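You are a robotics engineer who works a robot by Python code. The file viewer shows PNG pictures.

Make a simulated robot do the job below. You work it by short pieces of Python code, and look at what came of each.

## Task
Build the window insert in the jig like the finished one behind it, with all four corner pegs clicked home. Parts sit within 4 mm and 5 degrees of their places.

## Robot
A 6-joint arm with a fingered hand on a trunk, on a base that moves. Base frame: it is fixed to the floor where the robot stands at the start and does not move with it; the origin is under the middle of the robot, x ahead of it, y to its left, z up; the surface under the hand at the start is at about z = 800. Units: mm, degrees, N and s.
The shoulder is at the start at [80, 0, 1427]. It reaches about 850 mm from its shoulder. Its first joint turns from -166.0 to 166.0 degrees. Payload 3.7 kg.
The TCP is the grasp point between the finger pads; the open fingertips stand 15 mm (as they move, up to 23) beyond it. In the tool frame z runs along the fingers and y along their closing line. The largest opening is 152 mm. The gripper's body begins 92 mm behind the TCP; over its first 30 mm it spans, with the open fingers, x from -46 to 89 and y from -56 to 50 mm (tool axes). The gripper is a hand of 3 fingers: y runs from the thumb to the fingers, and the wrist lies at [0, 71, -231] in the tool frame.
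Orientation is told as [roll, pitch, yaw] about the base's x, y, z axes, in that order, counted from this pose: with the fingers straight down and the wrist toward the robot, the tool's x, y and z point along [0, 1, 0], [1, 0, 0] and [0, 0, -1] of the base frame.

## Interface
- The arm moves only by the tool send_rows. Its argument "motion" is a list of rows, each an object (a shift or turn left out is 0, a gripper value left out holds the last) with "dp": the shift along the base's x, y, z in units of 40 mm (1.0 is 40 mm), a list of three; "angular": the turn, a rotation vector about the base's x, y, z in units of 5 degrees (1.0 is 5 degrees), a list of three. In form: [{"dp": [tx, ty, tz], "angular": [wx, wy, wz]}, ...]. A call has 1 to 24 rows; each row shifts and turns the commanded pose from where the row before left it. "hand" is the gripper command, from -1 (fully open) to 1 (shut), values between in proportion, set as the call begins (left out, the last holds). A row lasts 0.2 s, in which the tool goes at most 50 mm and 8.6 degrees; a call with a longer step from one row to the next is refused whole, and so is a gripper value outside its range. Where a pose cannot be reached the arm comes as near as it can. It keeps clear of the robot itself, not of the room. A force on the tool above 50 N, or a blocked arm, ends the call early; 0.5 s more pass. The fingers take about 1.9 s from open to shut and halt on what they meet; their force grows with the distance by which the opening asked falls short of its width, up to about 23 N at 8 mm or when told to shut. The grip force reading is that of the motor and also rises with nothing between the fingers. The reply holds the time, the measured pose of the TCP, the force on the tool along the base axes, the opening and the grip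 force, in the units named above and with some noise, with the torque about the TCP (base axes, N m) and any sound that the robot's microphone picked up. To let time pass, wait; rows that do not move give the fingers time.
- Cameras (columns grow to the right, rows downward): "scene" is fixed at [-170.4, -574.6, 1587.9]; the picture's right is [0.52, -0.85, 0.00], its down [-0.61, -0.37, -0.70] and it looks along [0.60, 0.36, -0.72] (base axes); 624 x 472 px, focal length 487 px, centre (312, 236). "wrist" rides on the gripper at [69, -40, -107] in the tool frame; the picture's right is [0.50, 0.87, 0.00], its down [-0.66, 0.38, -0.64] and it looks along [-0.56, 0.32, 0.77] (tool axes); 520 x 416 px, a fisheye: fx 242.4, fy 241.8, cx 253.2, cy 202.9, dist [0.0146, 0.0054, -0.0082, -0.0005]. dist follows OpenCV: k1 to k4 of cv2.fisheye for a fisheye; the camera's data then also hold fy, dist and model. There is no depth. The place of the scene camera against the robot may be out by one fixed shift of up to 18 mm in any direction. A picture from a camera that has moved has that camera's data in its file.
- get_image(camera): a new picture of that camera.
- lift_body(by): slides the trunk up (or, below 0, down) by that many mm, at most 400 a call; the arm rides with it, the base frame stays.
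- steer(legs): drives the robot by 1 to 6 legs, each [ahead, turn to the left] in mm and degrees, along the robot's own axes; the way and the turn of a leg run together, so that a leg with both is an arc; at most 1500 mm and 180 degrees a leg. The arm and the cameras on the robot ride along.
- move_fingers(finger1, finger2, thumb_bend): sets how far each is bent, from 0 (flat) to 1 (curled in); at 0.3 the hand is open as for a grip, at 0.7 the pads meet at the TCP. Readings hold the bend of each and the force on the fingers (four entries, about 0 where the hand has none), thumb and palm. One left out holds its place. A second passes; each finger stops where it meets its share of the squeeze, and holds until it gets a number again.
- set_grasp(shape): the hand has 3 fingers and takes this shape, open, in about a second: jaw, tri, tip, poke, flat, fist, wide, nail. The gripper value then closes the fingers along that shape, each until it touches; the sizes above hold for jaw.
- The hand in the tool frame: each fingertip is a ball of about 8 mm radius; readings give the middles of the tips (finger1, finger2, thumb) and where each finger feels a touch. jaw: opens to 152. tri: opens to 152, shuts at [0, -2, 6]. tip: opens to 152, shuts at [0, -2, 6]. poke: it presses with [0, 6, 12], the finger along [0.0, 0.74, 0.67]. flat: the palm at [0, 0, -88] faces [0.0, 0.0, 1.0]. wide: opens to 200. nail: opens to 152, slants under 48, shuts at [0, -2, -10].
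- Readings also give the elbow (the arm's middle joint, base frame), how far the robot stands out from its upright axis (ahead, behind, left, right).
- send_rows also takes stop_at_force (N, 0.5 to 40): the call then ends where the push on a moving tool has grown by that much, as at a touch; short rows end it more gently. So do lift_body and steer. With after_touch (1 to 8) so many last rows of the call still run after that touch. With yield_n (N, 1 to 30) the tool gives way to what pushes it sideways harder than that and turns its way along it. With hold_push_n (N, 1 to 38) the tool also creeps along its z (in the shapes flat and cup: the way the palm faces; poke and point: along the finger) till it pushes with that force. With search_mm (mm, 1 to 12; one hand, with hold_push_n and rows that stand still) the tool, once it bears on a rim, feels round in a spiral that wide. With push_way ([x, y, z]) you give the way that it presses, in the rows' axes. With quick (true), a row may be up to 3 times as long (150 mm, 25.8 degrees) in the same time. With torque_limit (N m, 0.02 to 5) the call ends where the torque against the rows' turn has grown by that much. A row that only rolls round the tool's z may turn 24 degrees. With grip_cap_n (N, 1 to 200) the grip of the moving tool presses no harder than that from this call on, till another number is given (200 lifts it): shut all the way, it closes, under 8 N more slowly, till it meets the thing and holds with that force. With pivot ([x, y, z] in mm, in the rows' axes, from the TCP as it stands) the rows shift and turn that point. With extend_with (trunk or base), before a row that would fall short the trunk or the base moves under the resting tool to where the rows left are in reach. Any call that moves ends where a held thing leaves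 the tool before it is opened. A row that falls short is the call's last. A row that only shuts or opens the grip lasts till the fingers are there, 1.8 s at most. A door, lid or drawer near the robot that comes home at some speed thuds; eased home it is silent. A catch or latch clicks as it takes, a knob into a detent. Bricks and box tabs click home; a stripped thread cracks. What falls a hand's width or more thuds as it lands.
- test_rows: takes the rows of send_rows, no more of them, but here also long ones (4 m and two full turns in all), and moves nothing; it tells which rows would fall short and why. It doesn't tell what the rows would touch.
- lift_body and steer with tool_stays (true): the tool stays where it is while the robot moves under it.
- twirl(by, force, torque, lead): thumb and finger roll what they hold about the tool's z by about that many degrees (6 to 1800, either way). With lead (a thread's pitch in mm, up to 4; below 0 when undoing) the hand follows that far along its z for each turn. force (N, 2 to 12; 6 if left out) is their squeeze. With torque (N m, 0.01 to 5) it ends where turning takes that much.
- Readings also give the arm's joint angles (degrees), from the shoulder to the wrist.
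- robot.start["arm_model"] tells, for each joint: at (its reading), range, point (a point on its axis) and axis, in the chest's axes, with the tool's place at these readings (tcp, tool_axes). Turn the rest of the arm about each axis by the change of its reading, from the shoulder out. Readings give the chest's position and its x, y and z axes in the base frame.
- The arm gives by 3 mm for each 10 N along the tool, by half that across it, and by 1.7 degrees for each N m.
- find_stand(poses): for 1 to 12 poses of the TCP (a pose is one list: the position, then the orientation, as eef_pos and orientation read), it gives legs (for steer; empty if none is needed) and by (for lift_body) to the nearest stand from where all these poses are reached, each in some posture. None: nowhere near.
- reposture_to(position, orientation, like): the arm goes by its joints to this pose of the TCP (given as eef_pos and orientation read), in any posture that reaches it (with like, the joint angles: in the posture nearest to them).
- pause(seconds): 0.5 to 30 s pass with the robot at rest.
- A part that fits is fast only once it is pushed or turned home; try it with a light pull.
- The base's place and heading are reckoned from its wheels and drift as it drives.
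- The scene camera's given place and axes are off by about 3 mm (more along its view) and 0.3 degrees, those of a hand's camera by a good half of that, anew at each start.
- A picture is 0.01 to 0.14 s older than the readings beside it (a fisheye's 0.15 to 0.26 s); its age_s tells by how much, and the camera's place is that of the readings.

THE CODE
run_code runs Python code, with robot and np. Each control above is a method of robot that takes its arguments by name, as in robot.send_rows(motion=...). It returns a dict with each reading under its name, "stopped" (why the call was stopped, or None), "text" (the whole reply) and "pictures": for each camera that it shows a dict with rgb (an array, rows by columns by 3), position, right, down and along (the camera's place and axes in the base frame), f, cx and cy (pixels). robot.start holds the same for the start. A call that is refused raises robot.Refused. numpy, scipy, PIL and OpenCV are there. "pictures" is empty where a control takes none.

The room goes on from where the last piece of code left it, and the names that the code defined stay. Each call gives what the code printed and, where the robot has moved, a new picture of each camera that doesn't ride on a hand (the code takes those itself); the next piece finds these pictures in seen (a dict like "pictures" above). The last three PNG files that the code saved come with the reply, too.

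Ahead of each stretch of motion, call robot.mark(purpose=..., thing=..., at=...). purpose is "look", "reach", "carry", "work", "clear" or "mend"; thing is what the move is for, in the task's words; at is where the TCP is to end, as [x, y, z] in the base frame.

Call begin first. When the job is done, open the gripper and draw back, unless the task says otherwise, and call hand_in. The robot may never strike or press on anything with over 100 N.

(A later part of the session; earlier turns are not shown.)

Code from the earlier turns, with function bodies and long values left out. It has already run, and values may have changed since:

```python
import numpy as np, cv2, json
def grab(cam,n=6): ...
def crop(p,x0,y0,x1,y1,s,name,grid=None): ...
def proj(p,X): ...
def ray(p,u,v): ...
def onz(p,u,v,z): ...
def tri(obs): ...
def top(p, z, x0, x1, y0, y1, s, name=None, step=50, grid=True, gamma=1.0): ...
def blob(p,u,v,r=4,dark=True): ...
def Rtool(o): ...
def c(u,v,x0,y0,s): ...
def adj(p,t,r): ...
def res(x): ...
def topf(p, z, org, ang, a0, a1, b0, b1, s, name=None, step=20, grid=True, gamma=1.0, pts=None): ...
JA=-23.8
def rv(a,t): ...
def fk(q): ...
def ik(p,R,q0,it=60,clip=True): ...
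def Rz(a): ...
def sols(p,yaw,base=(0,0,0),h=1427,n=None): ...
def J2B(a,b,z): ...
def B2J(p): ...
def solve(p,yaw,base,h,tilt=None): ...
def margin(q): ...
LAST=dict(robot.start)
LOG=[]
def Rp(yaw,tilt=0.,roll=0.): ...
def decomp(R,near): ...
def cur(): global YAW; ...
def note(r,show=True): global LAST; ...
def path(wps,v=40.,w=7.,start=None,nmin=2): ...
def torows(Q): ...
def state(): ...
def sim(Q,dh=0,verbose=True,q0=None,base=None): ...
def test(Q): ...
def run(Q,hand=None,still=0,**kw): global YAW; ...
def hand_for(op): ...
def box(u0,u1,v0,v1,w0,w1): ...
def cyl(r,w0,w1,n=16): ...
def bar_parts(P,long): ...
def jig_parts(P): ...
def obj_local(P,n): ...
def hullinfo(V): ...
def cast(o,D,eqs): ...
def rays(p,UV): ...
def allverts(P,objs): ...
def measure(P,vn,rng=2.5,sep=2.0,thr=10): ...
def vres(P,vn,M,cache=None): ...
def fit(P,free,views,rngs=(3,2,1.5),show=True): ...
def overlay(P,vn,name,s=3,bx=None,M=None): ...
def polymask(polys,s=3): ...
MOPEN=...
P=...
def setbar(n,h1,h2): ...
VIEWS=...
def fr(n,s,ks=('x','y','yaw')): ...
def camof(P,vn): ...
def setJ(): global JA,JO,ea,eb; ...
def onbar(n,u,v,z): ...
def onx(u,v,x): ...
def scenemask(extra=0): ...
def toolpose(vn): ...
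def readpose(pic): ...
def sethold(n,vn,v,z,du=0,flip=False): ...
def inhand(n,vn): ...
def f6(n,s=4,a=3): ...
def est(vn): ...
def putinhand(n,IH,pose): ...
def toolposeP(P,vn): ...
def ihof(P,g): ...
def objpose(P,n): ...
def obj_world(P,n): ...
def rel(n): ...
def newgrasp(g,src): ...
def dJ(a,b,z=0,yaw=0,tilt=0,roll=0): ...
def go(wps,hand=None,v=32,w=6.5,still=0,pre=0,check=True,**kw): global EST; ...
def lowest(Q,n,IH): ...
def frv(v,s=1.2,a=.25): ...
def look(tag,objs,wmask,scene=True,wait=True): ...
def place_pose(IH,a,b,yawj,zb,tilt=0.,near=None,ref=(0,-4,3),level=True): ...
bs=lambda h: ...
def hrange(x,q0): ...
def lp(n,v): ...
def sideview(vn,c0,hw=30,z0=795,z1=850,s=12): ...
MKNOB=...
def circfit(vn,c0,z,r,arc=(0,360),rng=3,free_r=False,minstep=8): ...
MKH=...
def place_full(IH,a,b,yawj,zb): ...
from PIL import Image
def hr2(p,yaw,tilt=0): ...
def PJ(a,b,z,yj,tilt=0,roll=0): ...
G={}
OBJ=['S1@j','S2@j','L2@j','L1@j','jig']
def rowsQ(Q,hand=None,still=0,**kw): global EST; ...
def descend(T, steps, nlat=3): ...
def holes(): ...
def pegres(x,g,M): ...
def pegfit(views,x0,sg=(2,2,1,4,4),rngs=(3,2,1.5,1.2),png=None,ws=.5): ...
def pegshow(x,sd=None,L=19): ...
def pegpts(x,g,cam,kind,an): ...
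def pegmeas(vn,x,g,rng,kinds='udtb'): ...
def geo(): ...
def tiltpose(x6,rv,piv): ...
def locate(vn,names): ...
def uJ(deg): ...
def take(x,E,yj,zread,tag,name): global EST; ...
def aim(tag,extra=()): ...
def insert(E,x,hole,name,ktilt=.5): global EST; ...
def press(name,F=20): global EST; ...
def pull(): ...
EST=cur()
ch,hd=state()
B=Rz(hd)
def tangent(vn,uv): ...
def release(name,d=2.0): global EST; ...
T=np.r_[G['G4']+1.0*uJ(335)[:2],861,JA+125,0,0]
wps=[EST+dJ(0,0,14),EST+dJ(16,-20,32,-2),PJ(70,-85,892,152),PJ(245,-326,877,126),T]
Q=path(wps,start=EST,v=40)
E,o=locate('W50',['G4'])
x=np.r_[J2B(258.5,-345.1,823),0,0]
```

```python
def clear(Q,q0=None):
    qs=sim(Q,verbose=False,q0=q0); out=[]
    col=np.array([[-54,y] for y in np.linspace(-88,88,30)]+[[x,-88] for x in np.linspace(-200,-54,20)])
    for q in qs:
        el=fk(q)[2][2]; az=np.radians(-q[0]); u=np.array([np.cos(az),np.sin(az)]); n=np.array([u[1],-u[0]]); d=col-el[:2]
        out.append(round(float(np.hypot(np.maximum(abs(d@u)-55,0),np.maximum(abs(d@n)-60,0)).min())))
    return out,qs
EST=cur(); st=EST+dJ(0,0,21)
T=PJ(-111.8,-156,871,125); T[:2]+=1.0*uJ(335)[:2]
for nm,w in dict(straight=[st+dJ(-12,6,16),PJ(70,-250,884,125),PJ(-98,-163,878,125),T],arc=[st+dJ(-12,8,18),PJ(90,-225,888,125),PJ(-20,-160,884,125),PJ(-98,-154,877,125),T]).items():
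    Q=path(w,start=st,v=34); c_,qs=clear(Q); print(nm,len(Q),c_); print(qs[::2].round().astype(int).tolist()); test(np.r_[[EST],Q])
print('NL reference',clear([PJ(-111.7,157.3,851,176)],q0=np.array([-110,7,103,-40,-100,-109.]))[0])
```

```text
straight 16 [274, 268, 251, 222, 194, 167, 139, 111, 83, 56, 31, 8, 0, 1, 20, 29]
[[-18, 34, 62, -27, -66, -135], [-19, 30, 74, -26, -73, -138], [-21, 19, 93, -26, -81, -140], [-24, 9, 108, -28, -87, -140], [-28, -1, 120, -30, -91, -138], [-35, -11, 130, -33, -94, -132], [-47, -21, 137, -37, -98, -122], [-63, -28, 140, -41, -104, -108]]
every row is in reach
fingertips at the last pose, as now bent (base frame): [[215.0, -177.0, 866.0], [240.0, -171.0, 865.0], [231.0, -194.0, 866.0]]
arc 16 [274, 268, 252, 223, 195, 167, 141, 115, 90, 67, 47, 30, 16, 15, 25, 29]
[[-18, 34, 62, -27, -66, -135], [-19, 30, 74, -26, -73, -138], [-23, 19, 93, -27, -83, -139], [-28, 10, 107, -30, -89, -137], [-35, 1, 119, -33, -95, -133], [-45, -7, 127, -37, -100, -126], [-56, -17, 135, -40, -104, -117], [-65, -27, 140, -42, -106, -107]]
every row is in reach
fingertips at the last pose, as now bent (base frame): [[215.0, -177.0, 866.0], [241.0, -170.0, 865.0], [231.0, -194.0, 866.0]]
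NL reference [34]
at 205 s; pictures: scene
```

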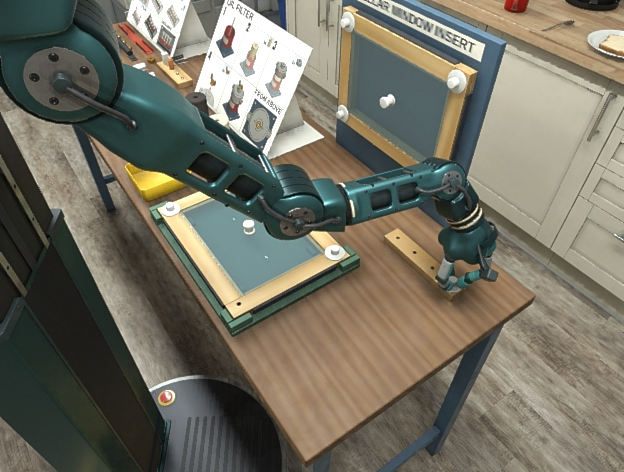

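```python
w=[st+dJ(-12,10,19),PJ(110,-215,892,125),PJ(0,-138,886,125),PJ(-80,-134,878,125),T]
Q=path(w,start=st,v=32); c_,qs=clear(Q); print(len(Q),c_,qs[:,4].min().round(),qs[:,2].max().round()); test(np.r_[[EST],Q])
assert min(c_)>=26 and qs[:,4].min()>-113
robot.mark(purpose='carry',thing='fourth corner peg',at=(T[:3]+[0,0,-20]).round(1).tolist())
r=rowsQ([EST+dJ(0,0,z) for z in (0,2,6,13,21)],stop_at_force=10)
if r['stopped'] is None:
    r=go(w,v=32,still=3); print(r['fingertips'],r.get('touch'))
look('52',OBJ,MKH,wait=False)
E,x,H=aim('52',['W50','S50'])
```

```text
18 [274, 269, 255, 229, 204, 180, 157, 135, 113, 93, 75, 60, 46, 35, 28, 31, 31, 29] -109.0 139.0
every row is in reach
fingertips at the last pose, as now bent (base frame): [[215.0, -177.0, 866.0], [240.0, -171.0, 865.0], [231.0, -194.0, 866.0]]
t 206.3 pose [ 494.9 -501.5  860.   102.3    0.3   -0.3] J [ 258.8 -348.8] F [0.5, 0.5, -0.4] T [0.03, 0.02, 0.0] open 15.3 gf 14.7 ff [12.2, 13.4, 0.0, 0.0, 12.7, 0.0] q [-18.2, 34.7, 0.0, 61.4, -27.1, -65.8, -135.1] h 1358.4 | stop None ['touch: [[7.1, 4.6, 4.7], [-8.9, 6.1, 6.4], [-1.3, -8.2, 5.8]]', "joints allow a turn about the tool's z of: [50.0, -30.0]"]
t 210.8 pose [ 225.7 -181.1  871.4  102.2   -0.2    0.3] J [-113.4 -157.6] F [0.4, 0.7, -0.2] T [-0.01, -0.03, 0.01] open 15.1 gf 14.4 ff [13.5, 14.3, 0.0, 0.1, 12.8, 0.1] q [-66.3, -29.2, 0.0, 139.8, -41.5, -105.0, -104.8] h 1358.4 | stop None ['mean force: [-0.04, -0.15, -0.07]', 'touch: [[7.0, 4.7, 5.3], [-9.1, 5.4, 5.3], [-1.3, -7.4, 5.4]]', "joints allow a turn about the tool's z of: [10.0, -40.0]"]
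[[12.4, 7.2, 5.2], [-13.7, 7.7, 4.3], [-0.1, -12.9, 4.5]] [[7.0, 4.7, 5.3], [-9.1, 5.4, 5.3], [-1.3, -7.4, 5.4]]
{'W52': (412, 0, 0.1), 'S52': (238, 2, 0.08), 'W50': (178, 0, 0.07), 'S50': (226, 3, 0.08)}
W52.x=-0.10(0.36), W52.y=-1.31(0.35), W52.z=-0.84(0.77), W52.rx=0.08(0.10), W52.ry=-0.02(0.14), W52.rz=-0.02(0.06), S1@j.x=0.06(0.37), S1@j.y=157.31(0.35), S1@j.yaw=179.95(0.13), L1@j.x=112.77(0.27), L1@j.y=0.06(0.40), L1@j.yaw=90.01(0.11), S2@j.x=0.15(0.20), S2@j.y=-156.37(0.11), S2@j.yaw=-0.04(0.07), L2@j.x=-112.06(0.22), L2@j.y=1.03(0.40), L2@j.yaw=-90.01(0.11)
tool [ 227.14 -182.21  870.61  102.27   -0.36    0.17] [-111.69 -158.03] read [ 225.7 -181.1  871.4  102.2   -0.2    0.3]
{'FLS': [111.74, 157.22], 'NLS': [-111.62, 157.4], 'NRS': [-111.53, -156.29], 'FRS': [111.83, -156.45], 'FRL': [112.81, -156.44], 'FLL': [112.74, 156.55], 'NLL': [-112.02, 157.53], 'NRL': [-112.1, -155.46]}
disc J [-112.43 -156.87] z 855.33 tilt [-0.8 -2.7] tip J [-111.65 -156.79] sd [0.23 0.08 0.1  0.43 1.83]
at 211 s; pictures: scene, b.png, w.png
```

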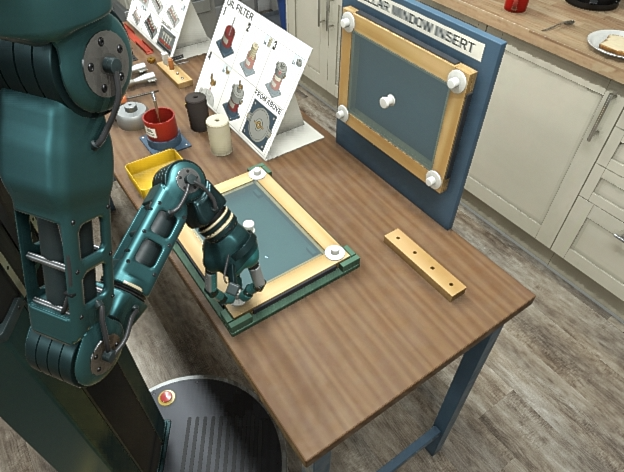

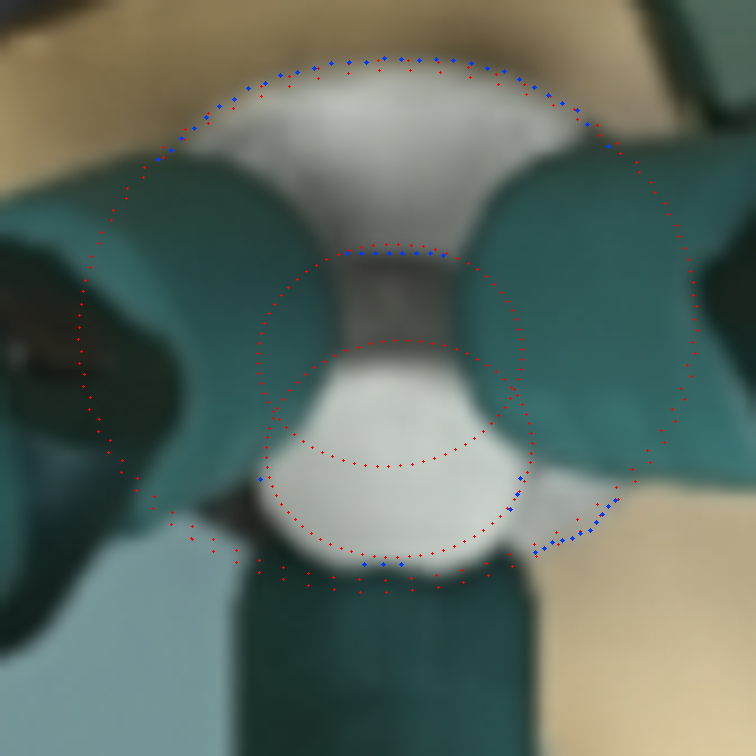

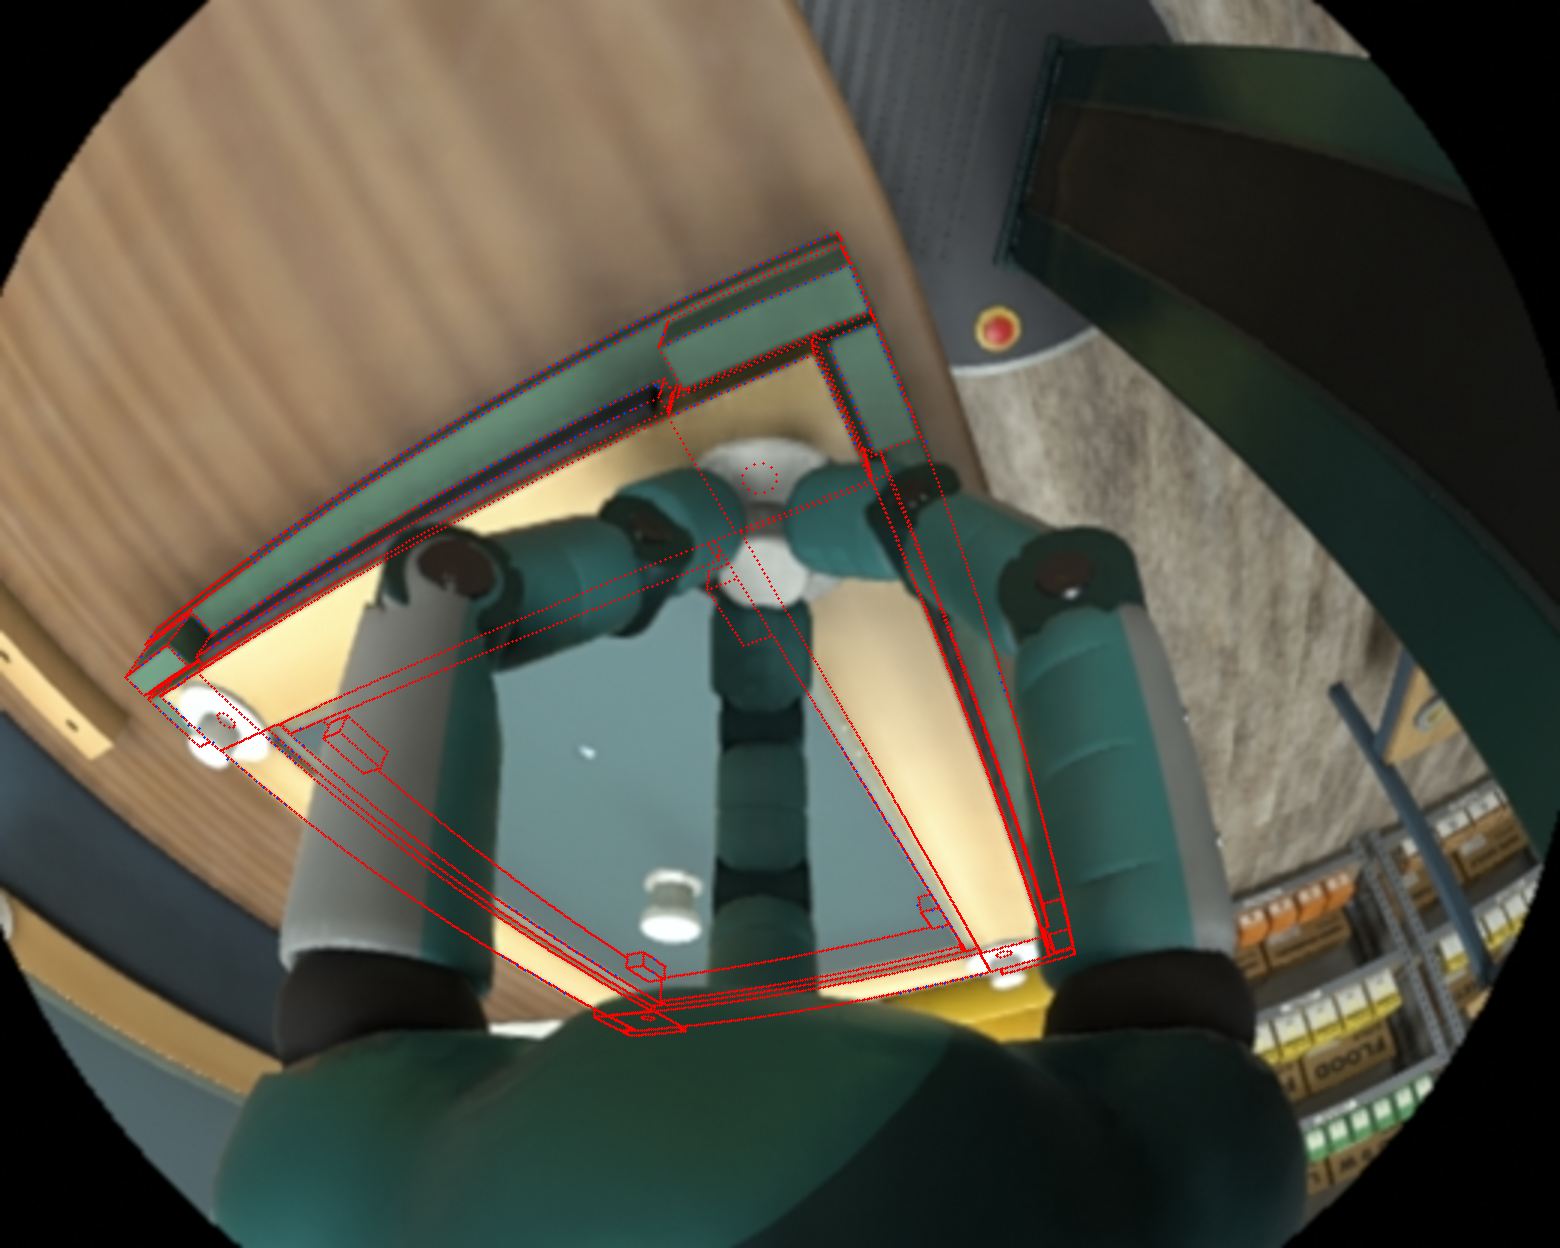

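```python
x[3:5]=[-.3,-1.0]
def pull():
    F=LAST['ft_force'][2]; d=.45*F+2.3
    return rowsQ([EST+dJ(0,0,d*u) for u in (0,.2,.5,.75,.9,1)],still=4)
if insert(E,x,(-111.6,-156.15),'fourth corner peg'):
    if press('fourth corner peg'):
        look('53',OBJ,MKH,wait=False); pull()
look('54',OBJ,MKH,wait=False)
crop(VIEWS['W54']['pic'],150,80,360,260,6,'w.png')
if 'S53' in VIEWS:
    a=VIEWS['S53']['pic']['rgb'].astype(int); b=VIEWS['S54']['pic']['rgb'].astype(int)
    Image.fromarray(np.clip(128+2*(b-a),0,255).astype(np.uint8)).crop((140,130,400,350)).resize((1040,880),Image.BICUBIC).save('d.png')
```

```text
[[ 227.14 -182.21  870.61  102.27   -0.36    0.17]
 [ 228.24 -181.88  867.5   102.27   -0.61    0.63]
 [ 228.24 -181.88  851.    102.27   -0.61    0.63]]
t 213.7 pose [ 228.4 -181.   857.1  102.3   -0.3    0.8] J [-111.  -156.4] F [-1.7, -2.8, -0.7] T [-0.06, 0.07, -0.03] open 15.3 gf 22.7 ff [20.0, 20.7, 0.1, 0.0, 20.1, 0.0] q [-66.2, -28.9, 0.0, 136.3, -40.9, -102.9, -103.1] h 1356.0 | stop stopped in row 12: the force on the tool changed by as much as was asked; the commanded pose now lies on the row's line, as far along as the tool got ['touch: [[7.3, 4.5, 5.3], [-8.5, 5.0, 5.4], [-0.5, -8.4, 5.2]]', "joints allow a turn about the tool's z of: [10.0, -40.0]", "stopped in row 12: the force on the tool changed by as much as was asked; the commanded pose now lies on the row's line, as far along as the tool got"]
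[[12.4, 7.2, 5.2], [-13.1, 7.9, 5.5], [-0.1, -12.9, 4.5]] [[7.3, 4.5, 5.3], [-8.5, 5.0, 5.4], [-0.5, -8.4, 5.2]]
t 215.3 pose [ 227.5 -181.6  849.4  102.2    0.     0.4] J [-111.6 -157.3] F [-5.0, -2.6, 19.2] T [-0.03, -0.02, 0.0] open 16.4 gf 23.4 ff [27.3, 29.1, 0.0, 0.0, 28.0, 0.0] q [-66.2, -29.2, 0.0, 134.8, -40.8, -101.3, -101.7] h 1357.1 | stop None ['mean force: [-3.94, -2.19, 13.36]', 'touch: [[7.8, 5.1, 5.9], [-9.0, 5.7, 7.1], [0.2, -9.0, 7.2]]', "joints allow a turn about the tool's z of: [20.0, -40.0]", 'heard: snap']
t 217.2 pose [ 228.7 -181.5  851.7  102.4   -0.4    0.7] J [-110.5 -156.8] F [-1.4, -2.1, -3.7] T [-0.02, -0.03, 0.0] open 16.5 gf 22.7 ff [20.2, 21.4, 0.0, 0.0, 20.9, 0.1] q [-66.0, -29.1, 0.0, 135.5, -40.7, -102.0, -102.5] h 1358.0 | stop None ['mean force: [-1.9, -2.03, -3.45]', 'touch: [[7.9, 5.1, 5.5], [-10.0, 5.6, 5.3], [-1.3, -7.5, 4.2]]', "joints allow a turn about the tool's z of: [20.0, -40.0]"]
at 217 s; pictures: scene, w.png, d.png
```

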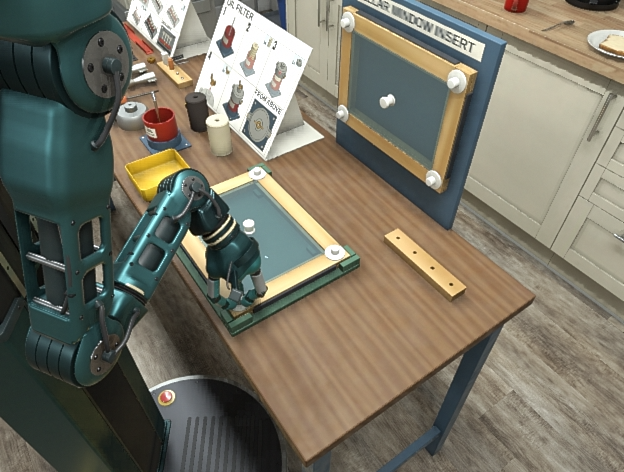

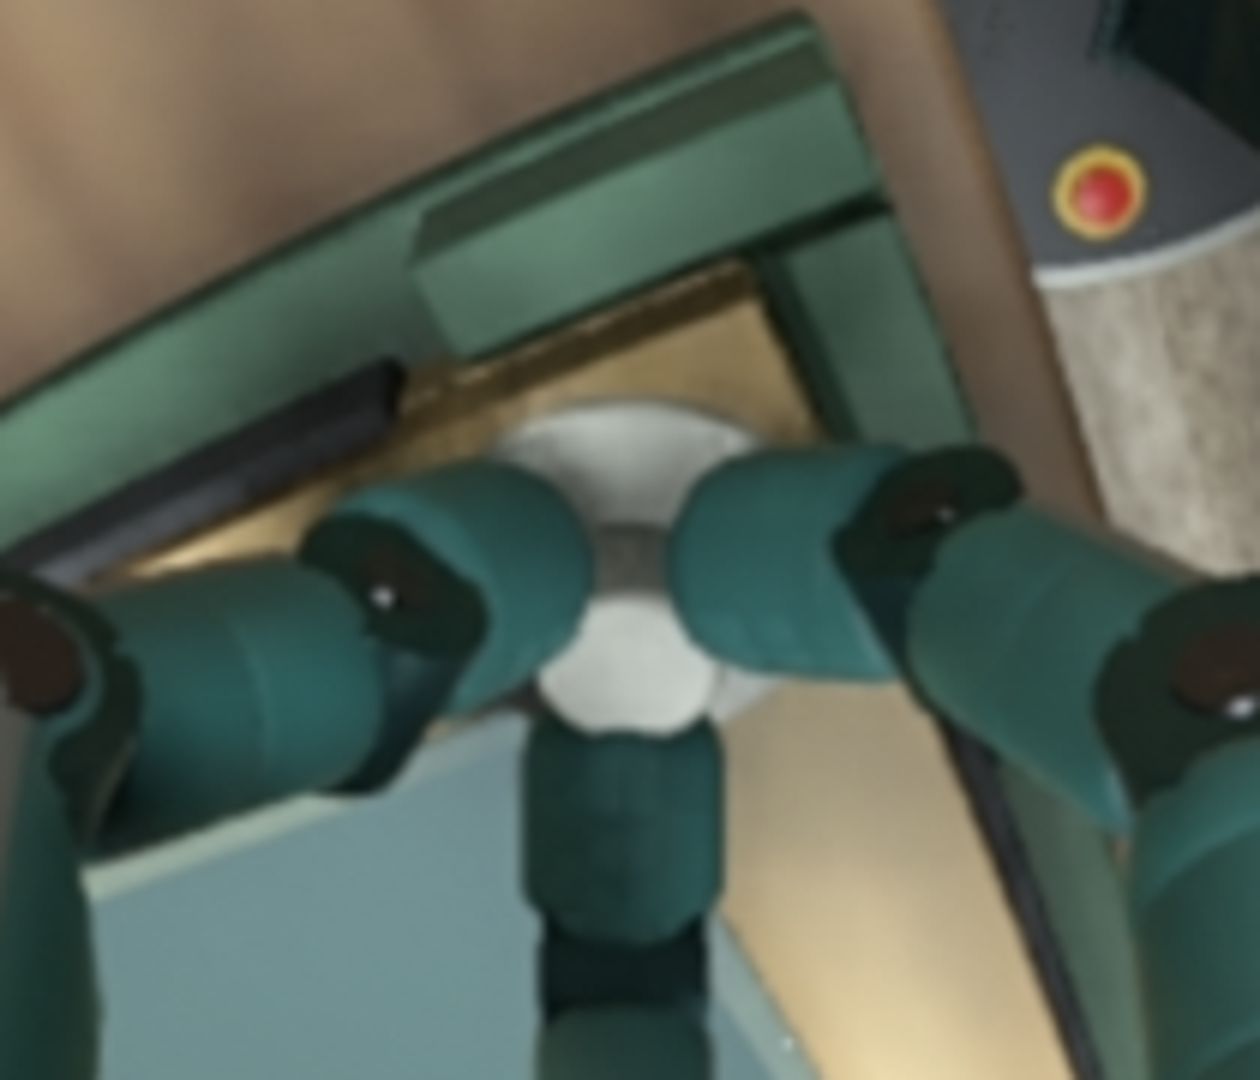

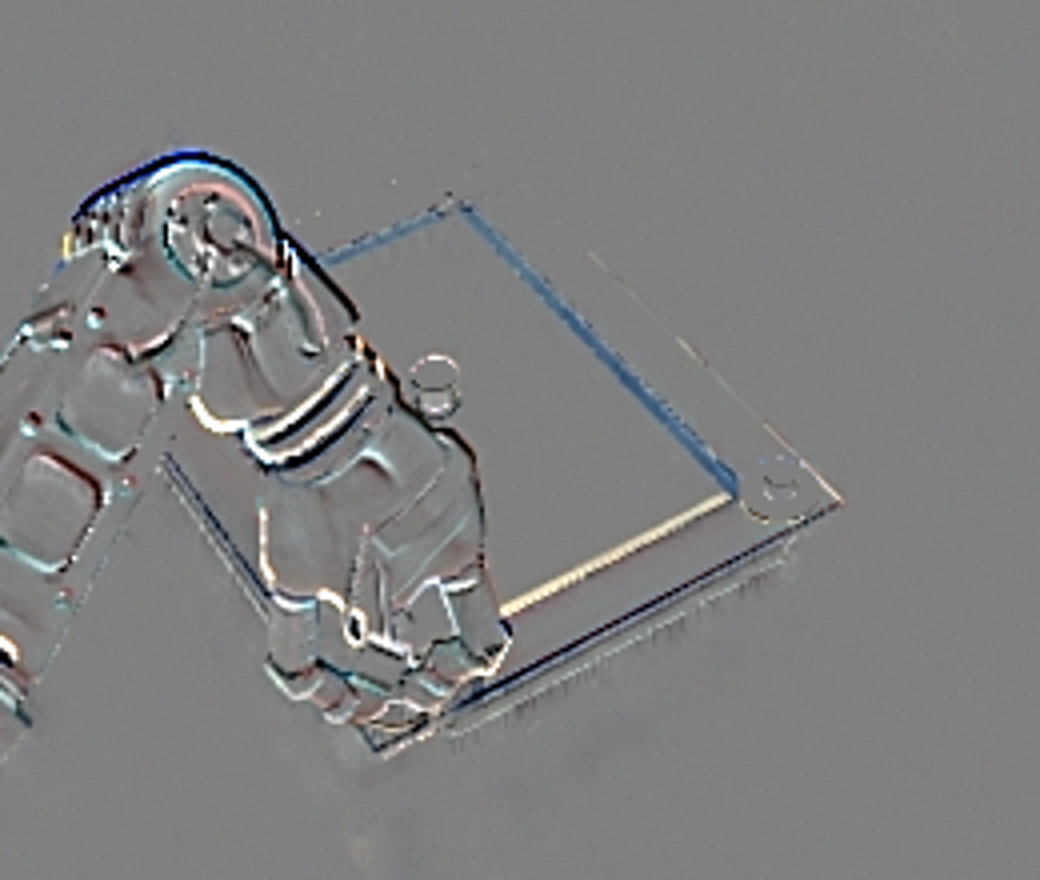

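```python
st=cur()+dJ(0,0,-1.5)
for end in (PJ(40,110,960,170),PJ(60,120,950,165),PJ(70,130,960,168,-8)):
    w=[st+dJ(0,0,16),PJ(-95,-130,885,130),PJ(-20,0,925,152,end[4]/2),end]
    Q=path(w,start=st,v=36); c_,qs=clear(Q); print(len(Q),c_,qs[:,4].min().round(),qs[:,2].max().round()); test(Q)
```

```text
13 [26, 26, 32, 43, 50, 59, 66, 71, 75, 78, 80, 81, 82] -113.0 140.0
every row is in reach
fingertips at the last pose, as now bent (base frame): [[459.0, 1.0, 959.0], [472.0, 22.0, 959.0], [483.0, 0.0, 959.0]]
13 [26, 26, 33, 44, 51, 61, 68, 73, 76, 80, 82, 85, 88] -113.0 140.0
every row is in reach
fingertips at the last pose, as now bent (base frame): [[481.0, 3.0, 949.0], [495.0, 24.0, 949.0], [504.0, 0.0, 949.0]]
14 [26, 26, 32, 43, 49, 57, 65, 72, 78, 83, 89, 97, 106, 112] -114.0 140.0
every row is in reach
fingertips at the last pose, as now bent (base frame): [[494.0, 8.0, 960.0], [507.0, 29.0, 960.0], [517.0, 7.0, 957.0]]
at 217 s; pictures: scene
```

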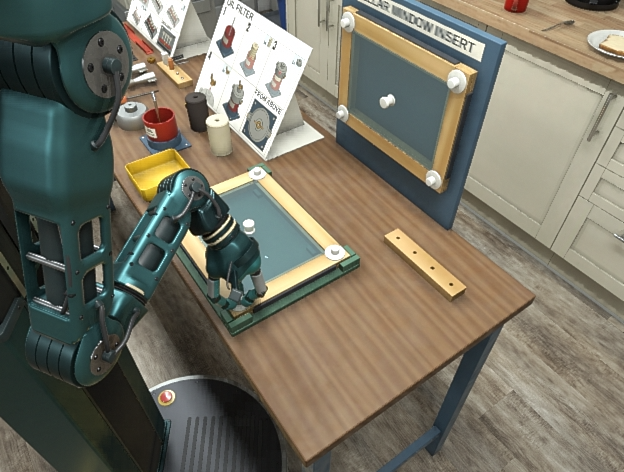

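```python
release('fourth corner peg',3.0)
end=PJ(50,110,965,174)
robot.mark(purpose='clear',thing='window insert',at=end[:3].round(1).tolist())
r=go([EST+dJ(0,0,15),PJ(-104,-142,882,131)],v=14)
w=[PJ(-25,-10,920,156),end]
Q=path(w,start=EST,v=36); c_,qs=clear(Q); print(c_,qs[:,4].min().round())
r=go(w,v=36,hand=-1,still=3)
look('55',OBJ,MOPEN,wait=False)
Image.fromarray(VIEWS['W55']['pic']['rgb']).resize((1560,1248),Image.LANCZOS).save('w.png')
crop(VIEWS['S55']['pic'],135,0,495,350,4,'s.png')
```

```text
t 218.2 pose [ 226.9 -180.4  850.6  102.4   -0.4    0.7] J [-112.6 -156.5] F [-2.9, -1.6, -1.1] T [-0.05, -0.04, 0.0] open 16.5 gf 23.2 ff [20.7, 22.0, 0.0, 0.1, 21.1, 0.0] q [-66.0, -29.2, 0.0, 135.2, -40.6, -101.7, -102.3] h 1358.0 | stop None ['touch: [[7.4, 4.5, 5.6], [-9.3, 6.0, 5.7], [-0.8, -8.5, 5.7]]', "joints allow a turn about the tool's z of: [20.0, -40.0]"]
t 219.6 pose [ 229.7 -181.8  851.7  102.4   -0.4    0.7] J [-109.5 -156.7] F [-0.5, 0.3, -0.4] T [0.02, 0.02, -0.01] open 26.1 gf 0.0 ff [0.0, 0.2, 0.0, 0.0, 0.1, 0.1] q [-66.0, -29.0, 0.0, 135.3, -40.6, -101.8, -102.3] h 1358.0 | stop None ['mean force: [-0.95, -0.82, -0.3]', "joints allow a turn about the tool's z of: [20.0, -40.0]"]
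t 221.0 pose [ 239.9 -168.7  880.4  108.2    0.1    0. ] J [-105.2 -140.6] F [0.1, 0.1, 0.0] T [0.01, -0.01, -0.01] open 26.5 gf 0.1 ff [0.0, 0.1, 0.0, 0.1, 0.1, 0.0] q [-71.1, -27.2, 0.0, 140.9, -42.1, -106.2, -107.7] h 1357.6 | stop None ["joints allow a turn about the tool's z of: [10.0, -40.0]"]
[36, 40, 46, 52, 59, 66, 71, 75, 79, 82, 84, 86] -109.0
t 223.8 pose [480.    3.6 964.6 150.9   0.1   0.3] J [ 49.5 111.2] F [0.2, 0.7, 0.6] T [-0.02, 0.01, 0.02] open 151.4 gf 0.0 ff [0.1, 0.0, 0.1, 0.0, 0.1, 0.1] q [-83.8, 19.8, 0.0, 111.3, -34.0, -104.0, -139.4] h 1357.6 | stop None ['mean force: [0.65, 0.06, -0.36]', "joints allow a turn about the tool's z of: [20.0, -40.0]"]
at 224 s; pictures: scene, w.png, s.png
```

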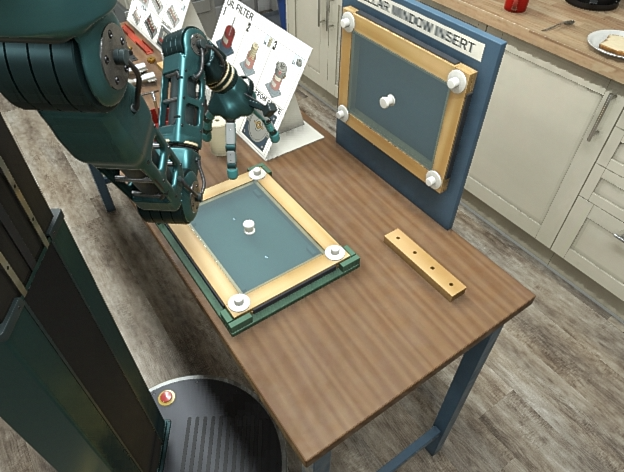

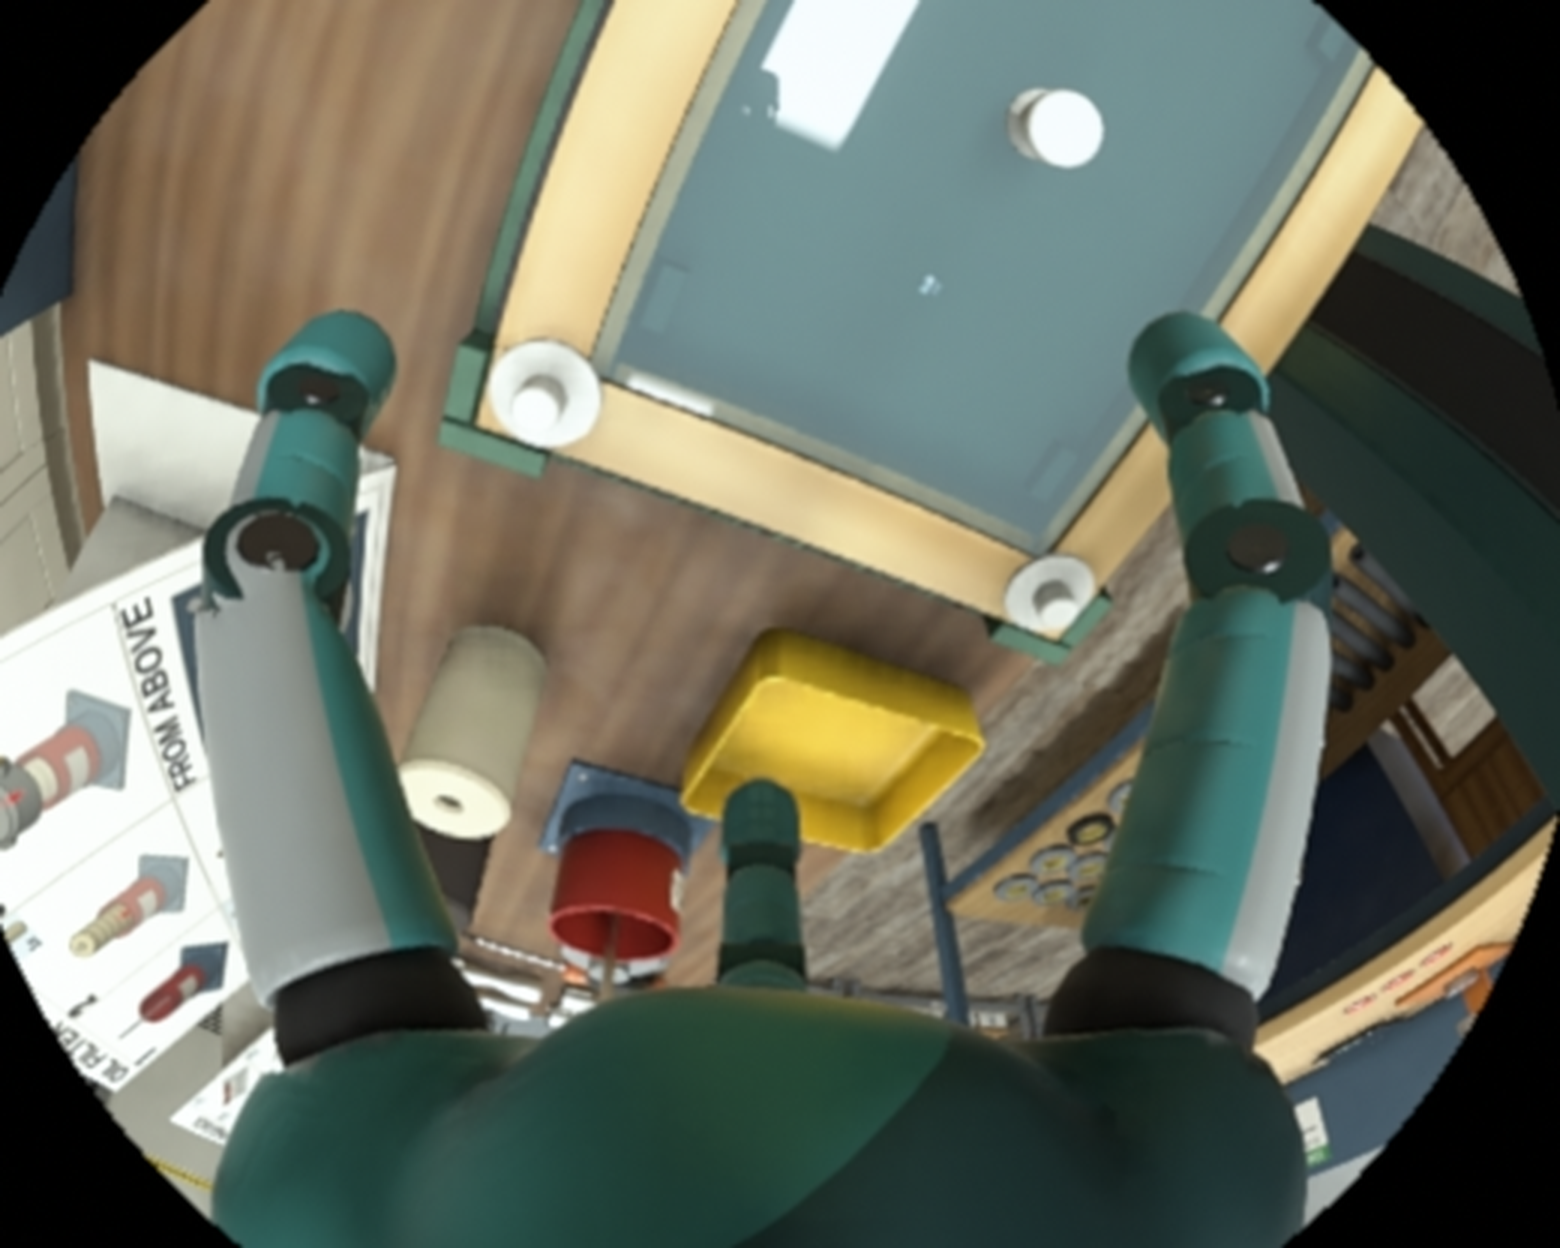

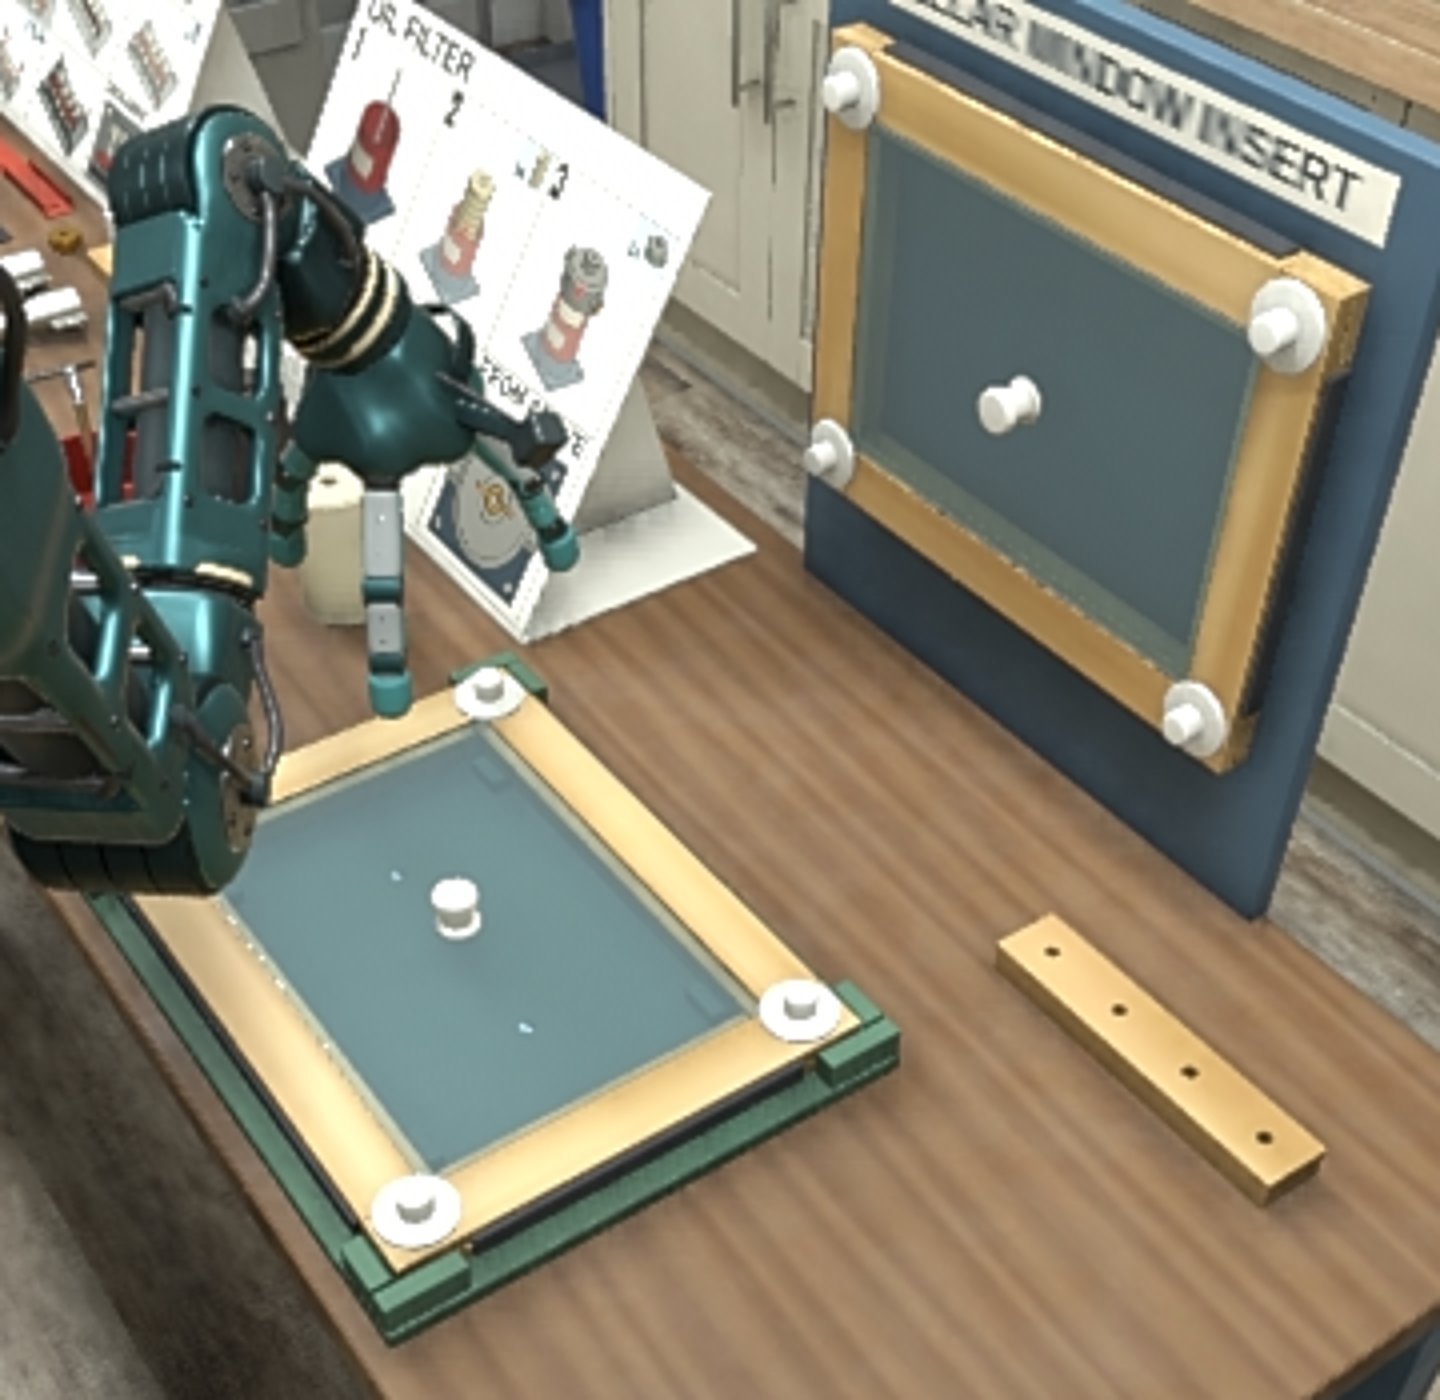

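```python
fz=lambda n:{**fr(n,.8),n+'.z':1.}
Ms=fit(P,{**frv('W55',1.5,.3),**fz('S1@j'),**fz('L1@j'),**fz('S2@j'),**fz('L2@j')},['W55','S55'],rngs=(3,2,1.5,1.2),show=False)
for n in OBJ[:4]: print(n,rel(n))
for n,(a,b),vs in (('FL',(112,157),['W55','S55']),('NL',(-112,157),['W55','S50']),('FR',(112,-156.4),['W50','S55']),('NR',(-112,-156.3),['S55'])):
    x,sd=pegfit(vs,np.r_[J2B(a,b,834),0,0],sg=(1,1,2,1,1)); print(n,end=' '); pegshow(x,sd,L=16)
for z in (851,852,853):
    print('knob',z,[ (B2J(np.r_[circfit(v,J2B(0,0,0),z,11.8,rng=3,minstep=6)[0],0]).round(1).tolist()) for v in ('W55','S55')])
a=VIEWS['S30']['pic']['rgb'].astype(int); b=VIEWS['S55']['pic']['rgb'].astype(int)
Image.fromarray(np.clip(128+2*(b-a),0,255).astype(np.uint8)).resize((1248,944),Image.BICUBIC).save('d.png')
crop(VIEWS['S55']['pic'],200,230,370,340,8,'s.png')
```

```text
S1@j J [  0.29 156.9 ] z 1.39 yaw 179.87 rx 0.00 ry 0.00
S2@j J [   0.39 -156.36] z 1.86 yaw -0.05 rx 0.00 ry 0.00
L2@j J [-111.36    1.03] z 1.29 yaw -90.03 rx 0.00 ry 0.00
L1@j J [112.9    0.05] z 0.81 yaw 89.98 rx 0.00 ry 0.00
FL disc J [112.7  156.75] z 834.24 tilt [-0.5  0. ] tip J [112.74 156.64] sd [0.13 0.16 0.35 0.36 0.38]
NL disc J [-110.87  156.88] z 834.41 tilt [-0.1  0.3] tip J [-110.94  156.83] sd [0.12 0.18 0.22 0.4  0.42]
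FR disc J [ 112.27 -156.49] z 834.61 tilt [-1.1  0. ] tip J [ 112.38 -156.78] sd [0.08 0.22 0.12 0.26 0.26]
NR disc J [-110.72 -155.88] z 835.16 tilt [-0.8  1. ] tip J [-110.91 -156.19] sd [0.59 0.6  1.1  0.78 0.78]
knob 851 [[0.1, -0.1], [1.1, 1.3]]
knob 852 [[0.5, 0.0], [0.7, 0.4]]
knob 853 [[0.9, 0.2], [0.3, -0.5]]
at 224 s; pictures: d.png, s.png
```

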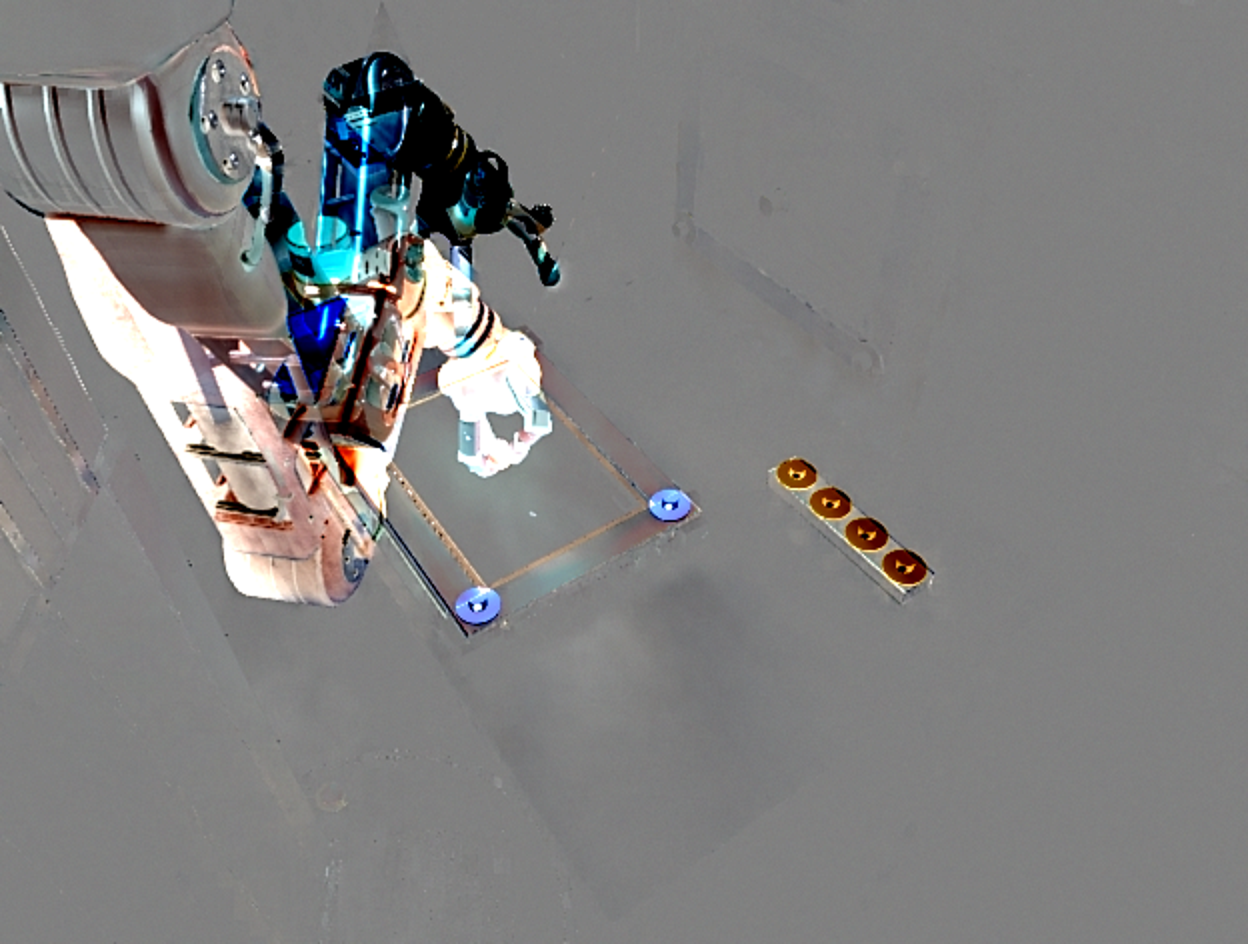

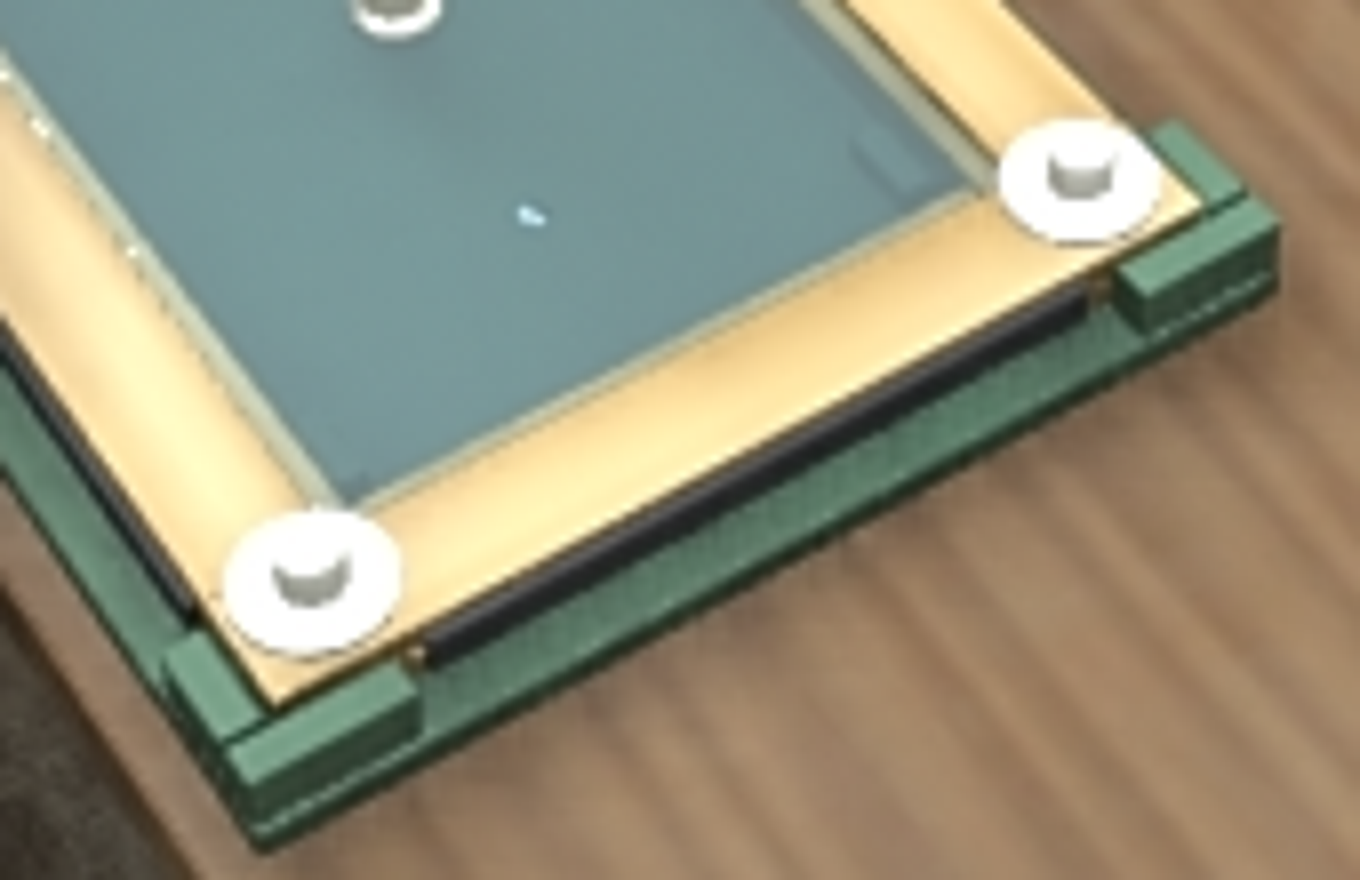

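Request:
hand_in()

```text
Handed in.
```

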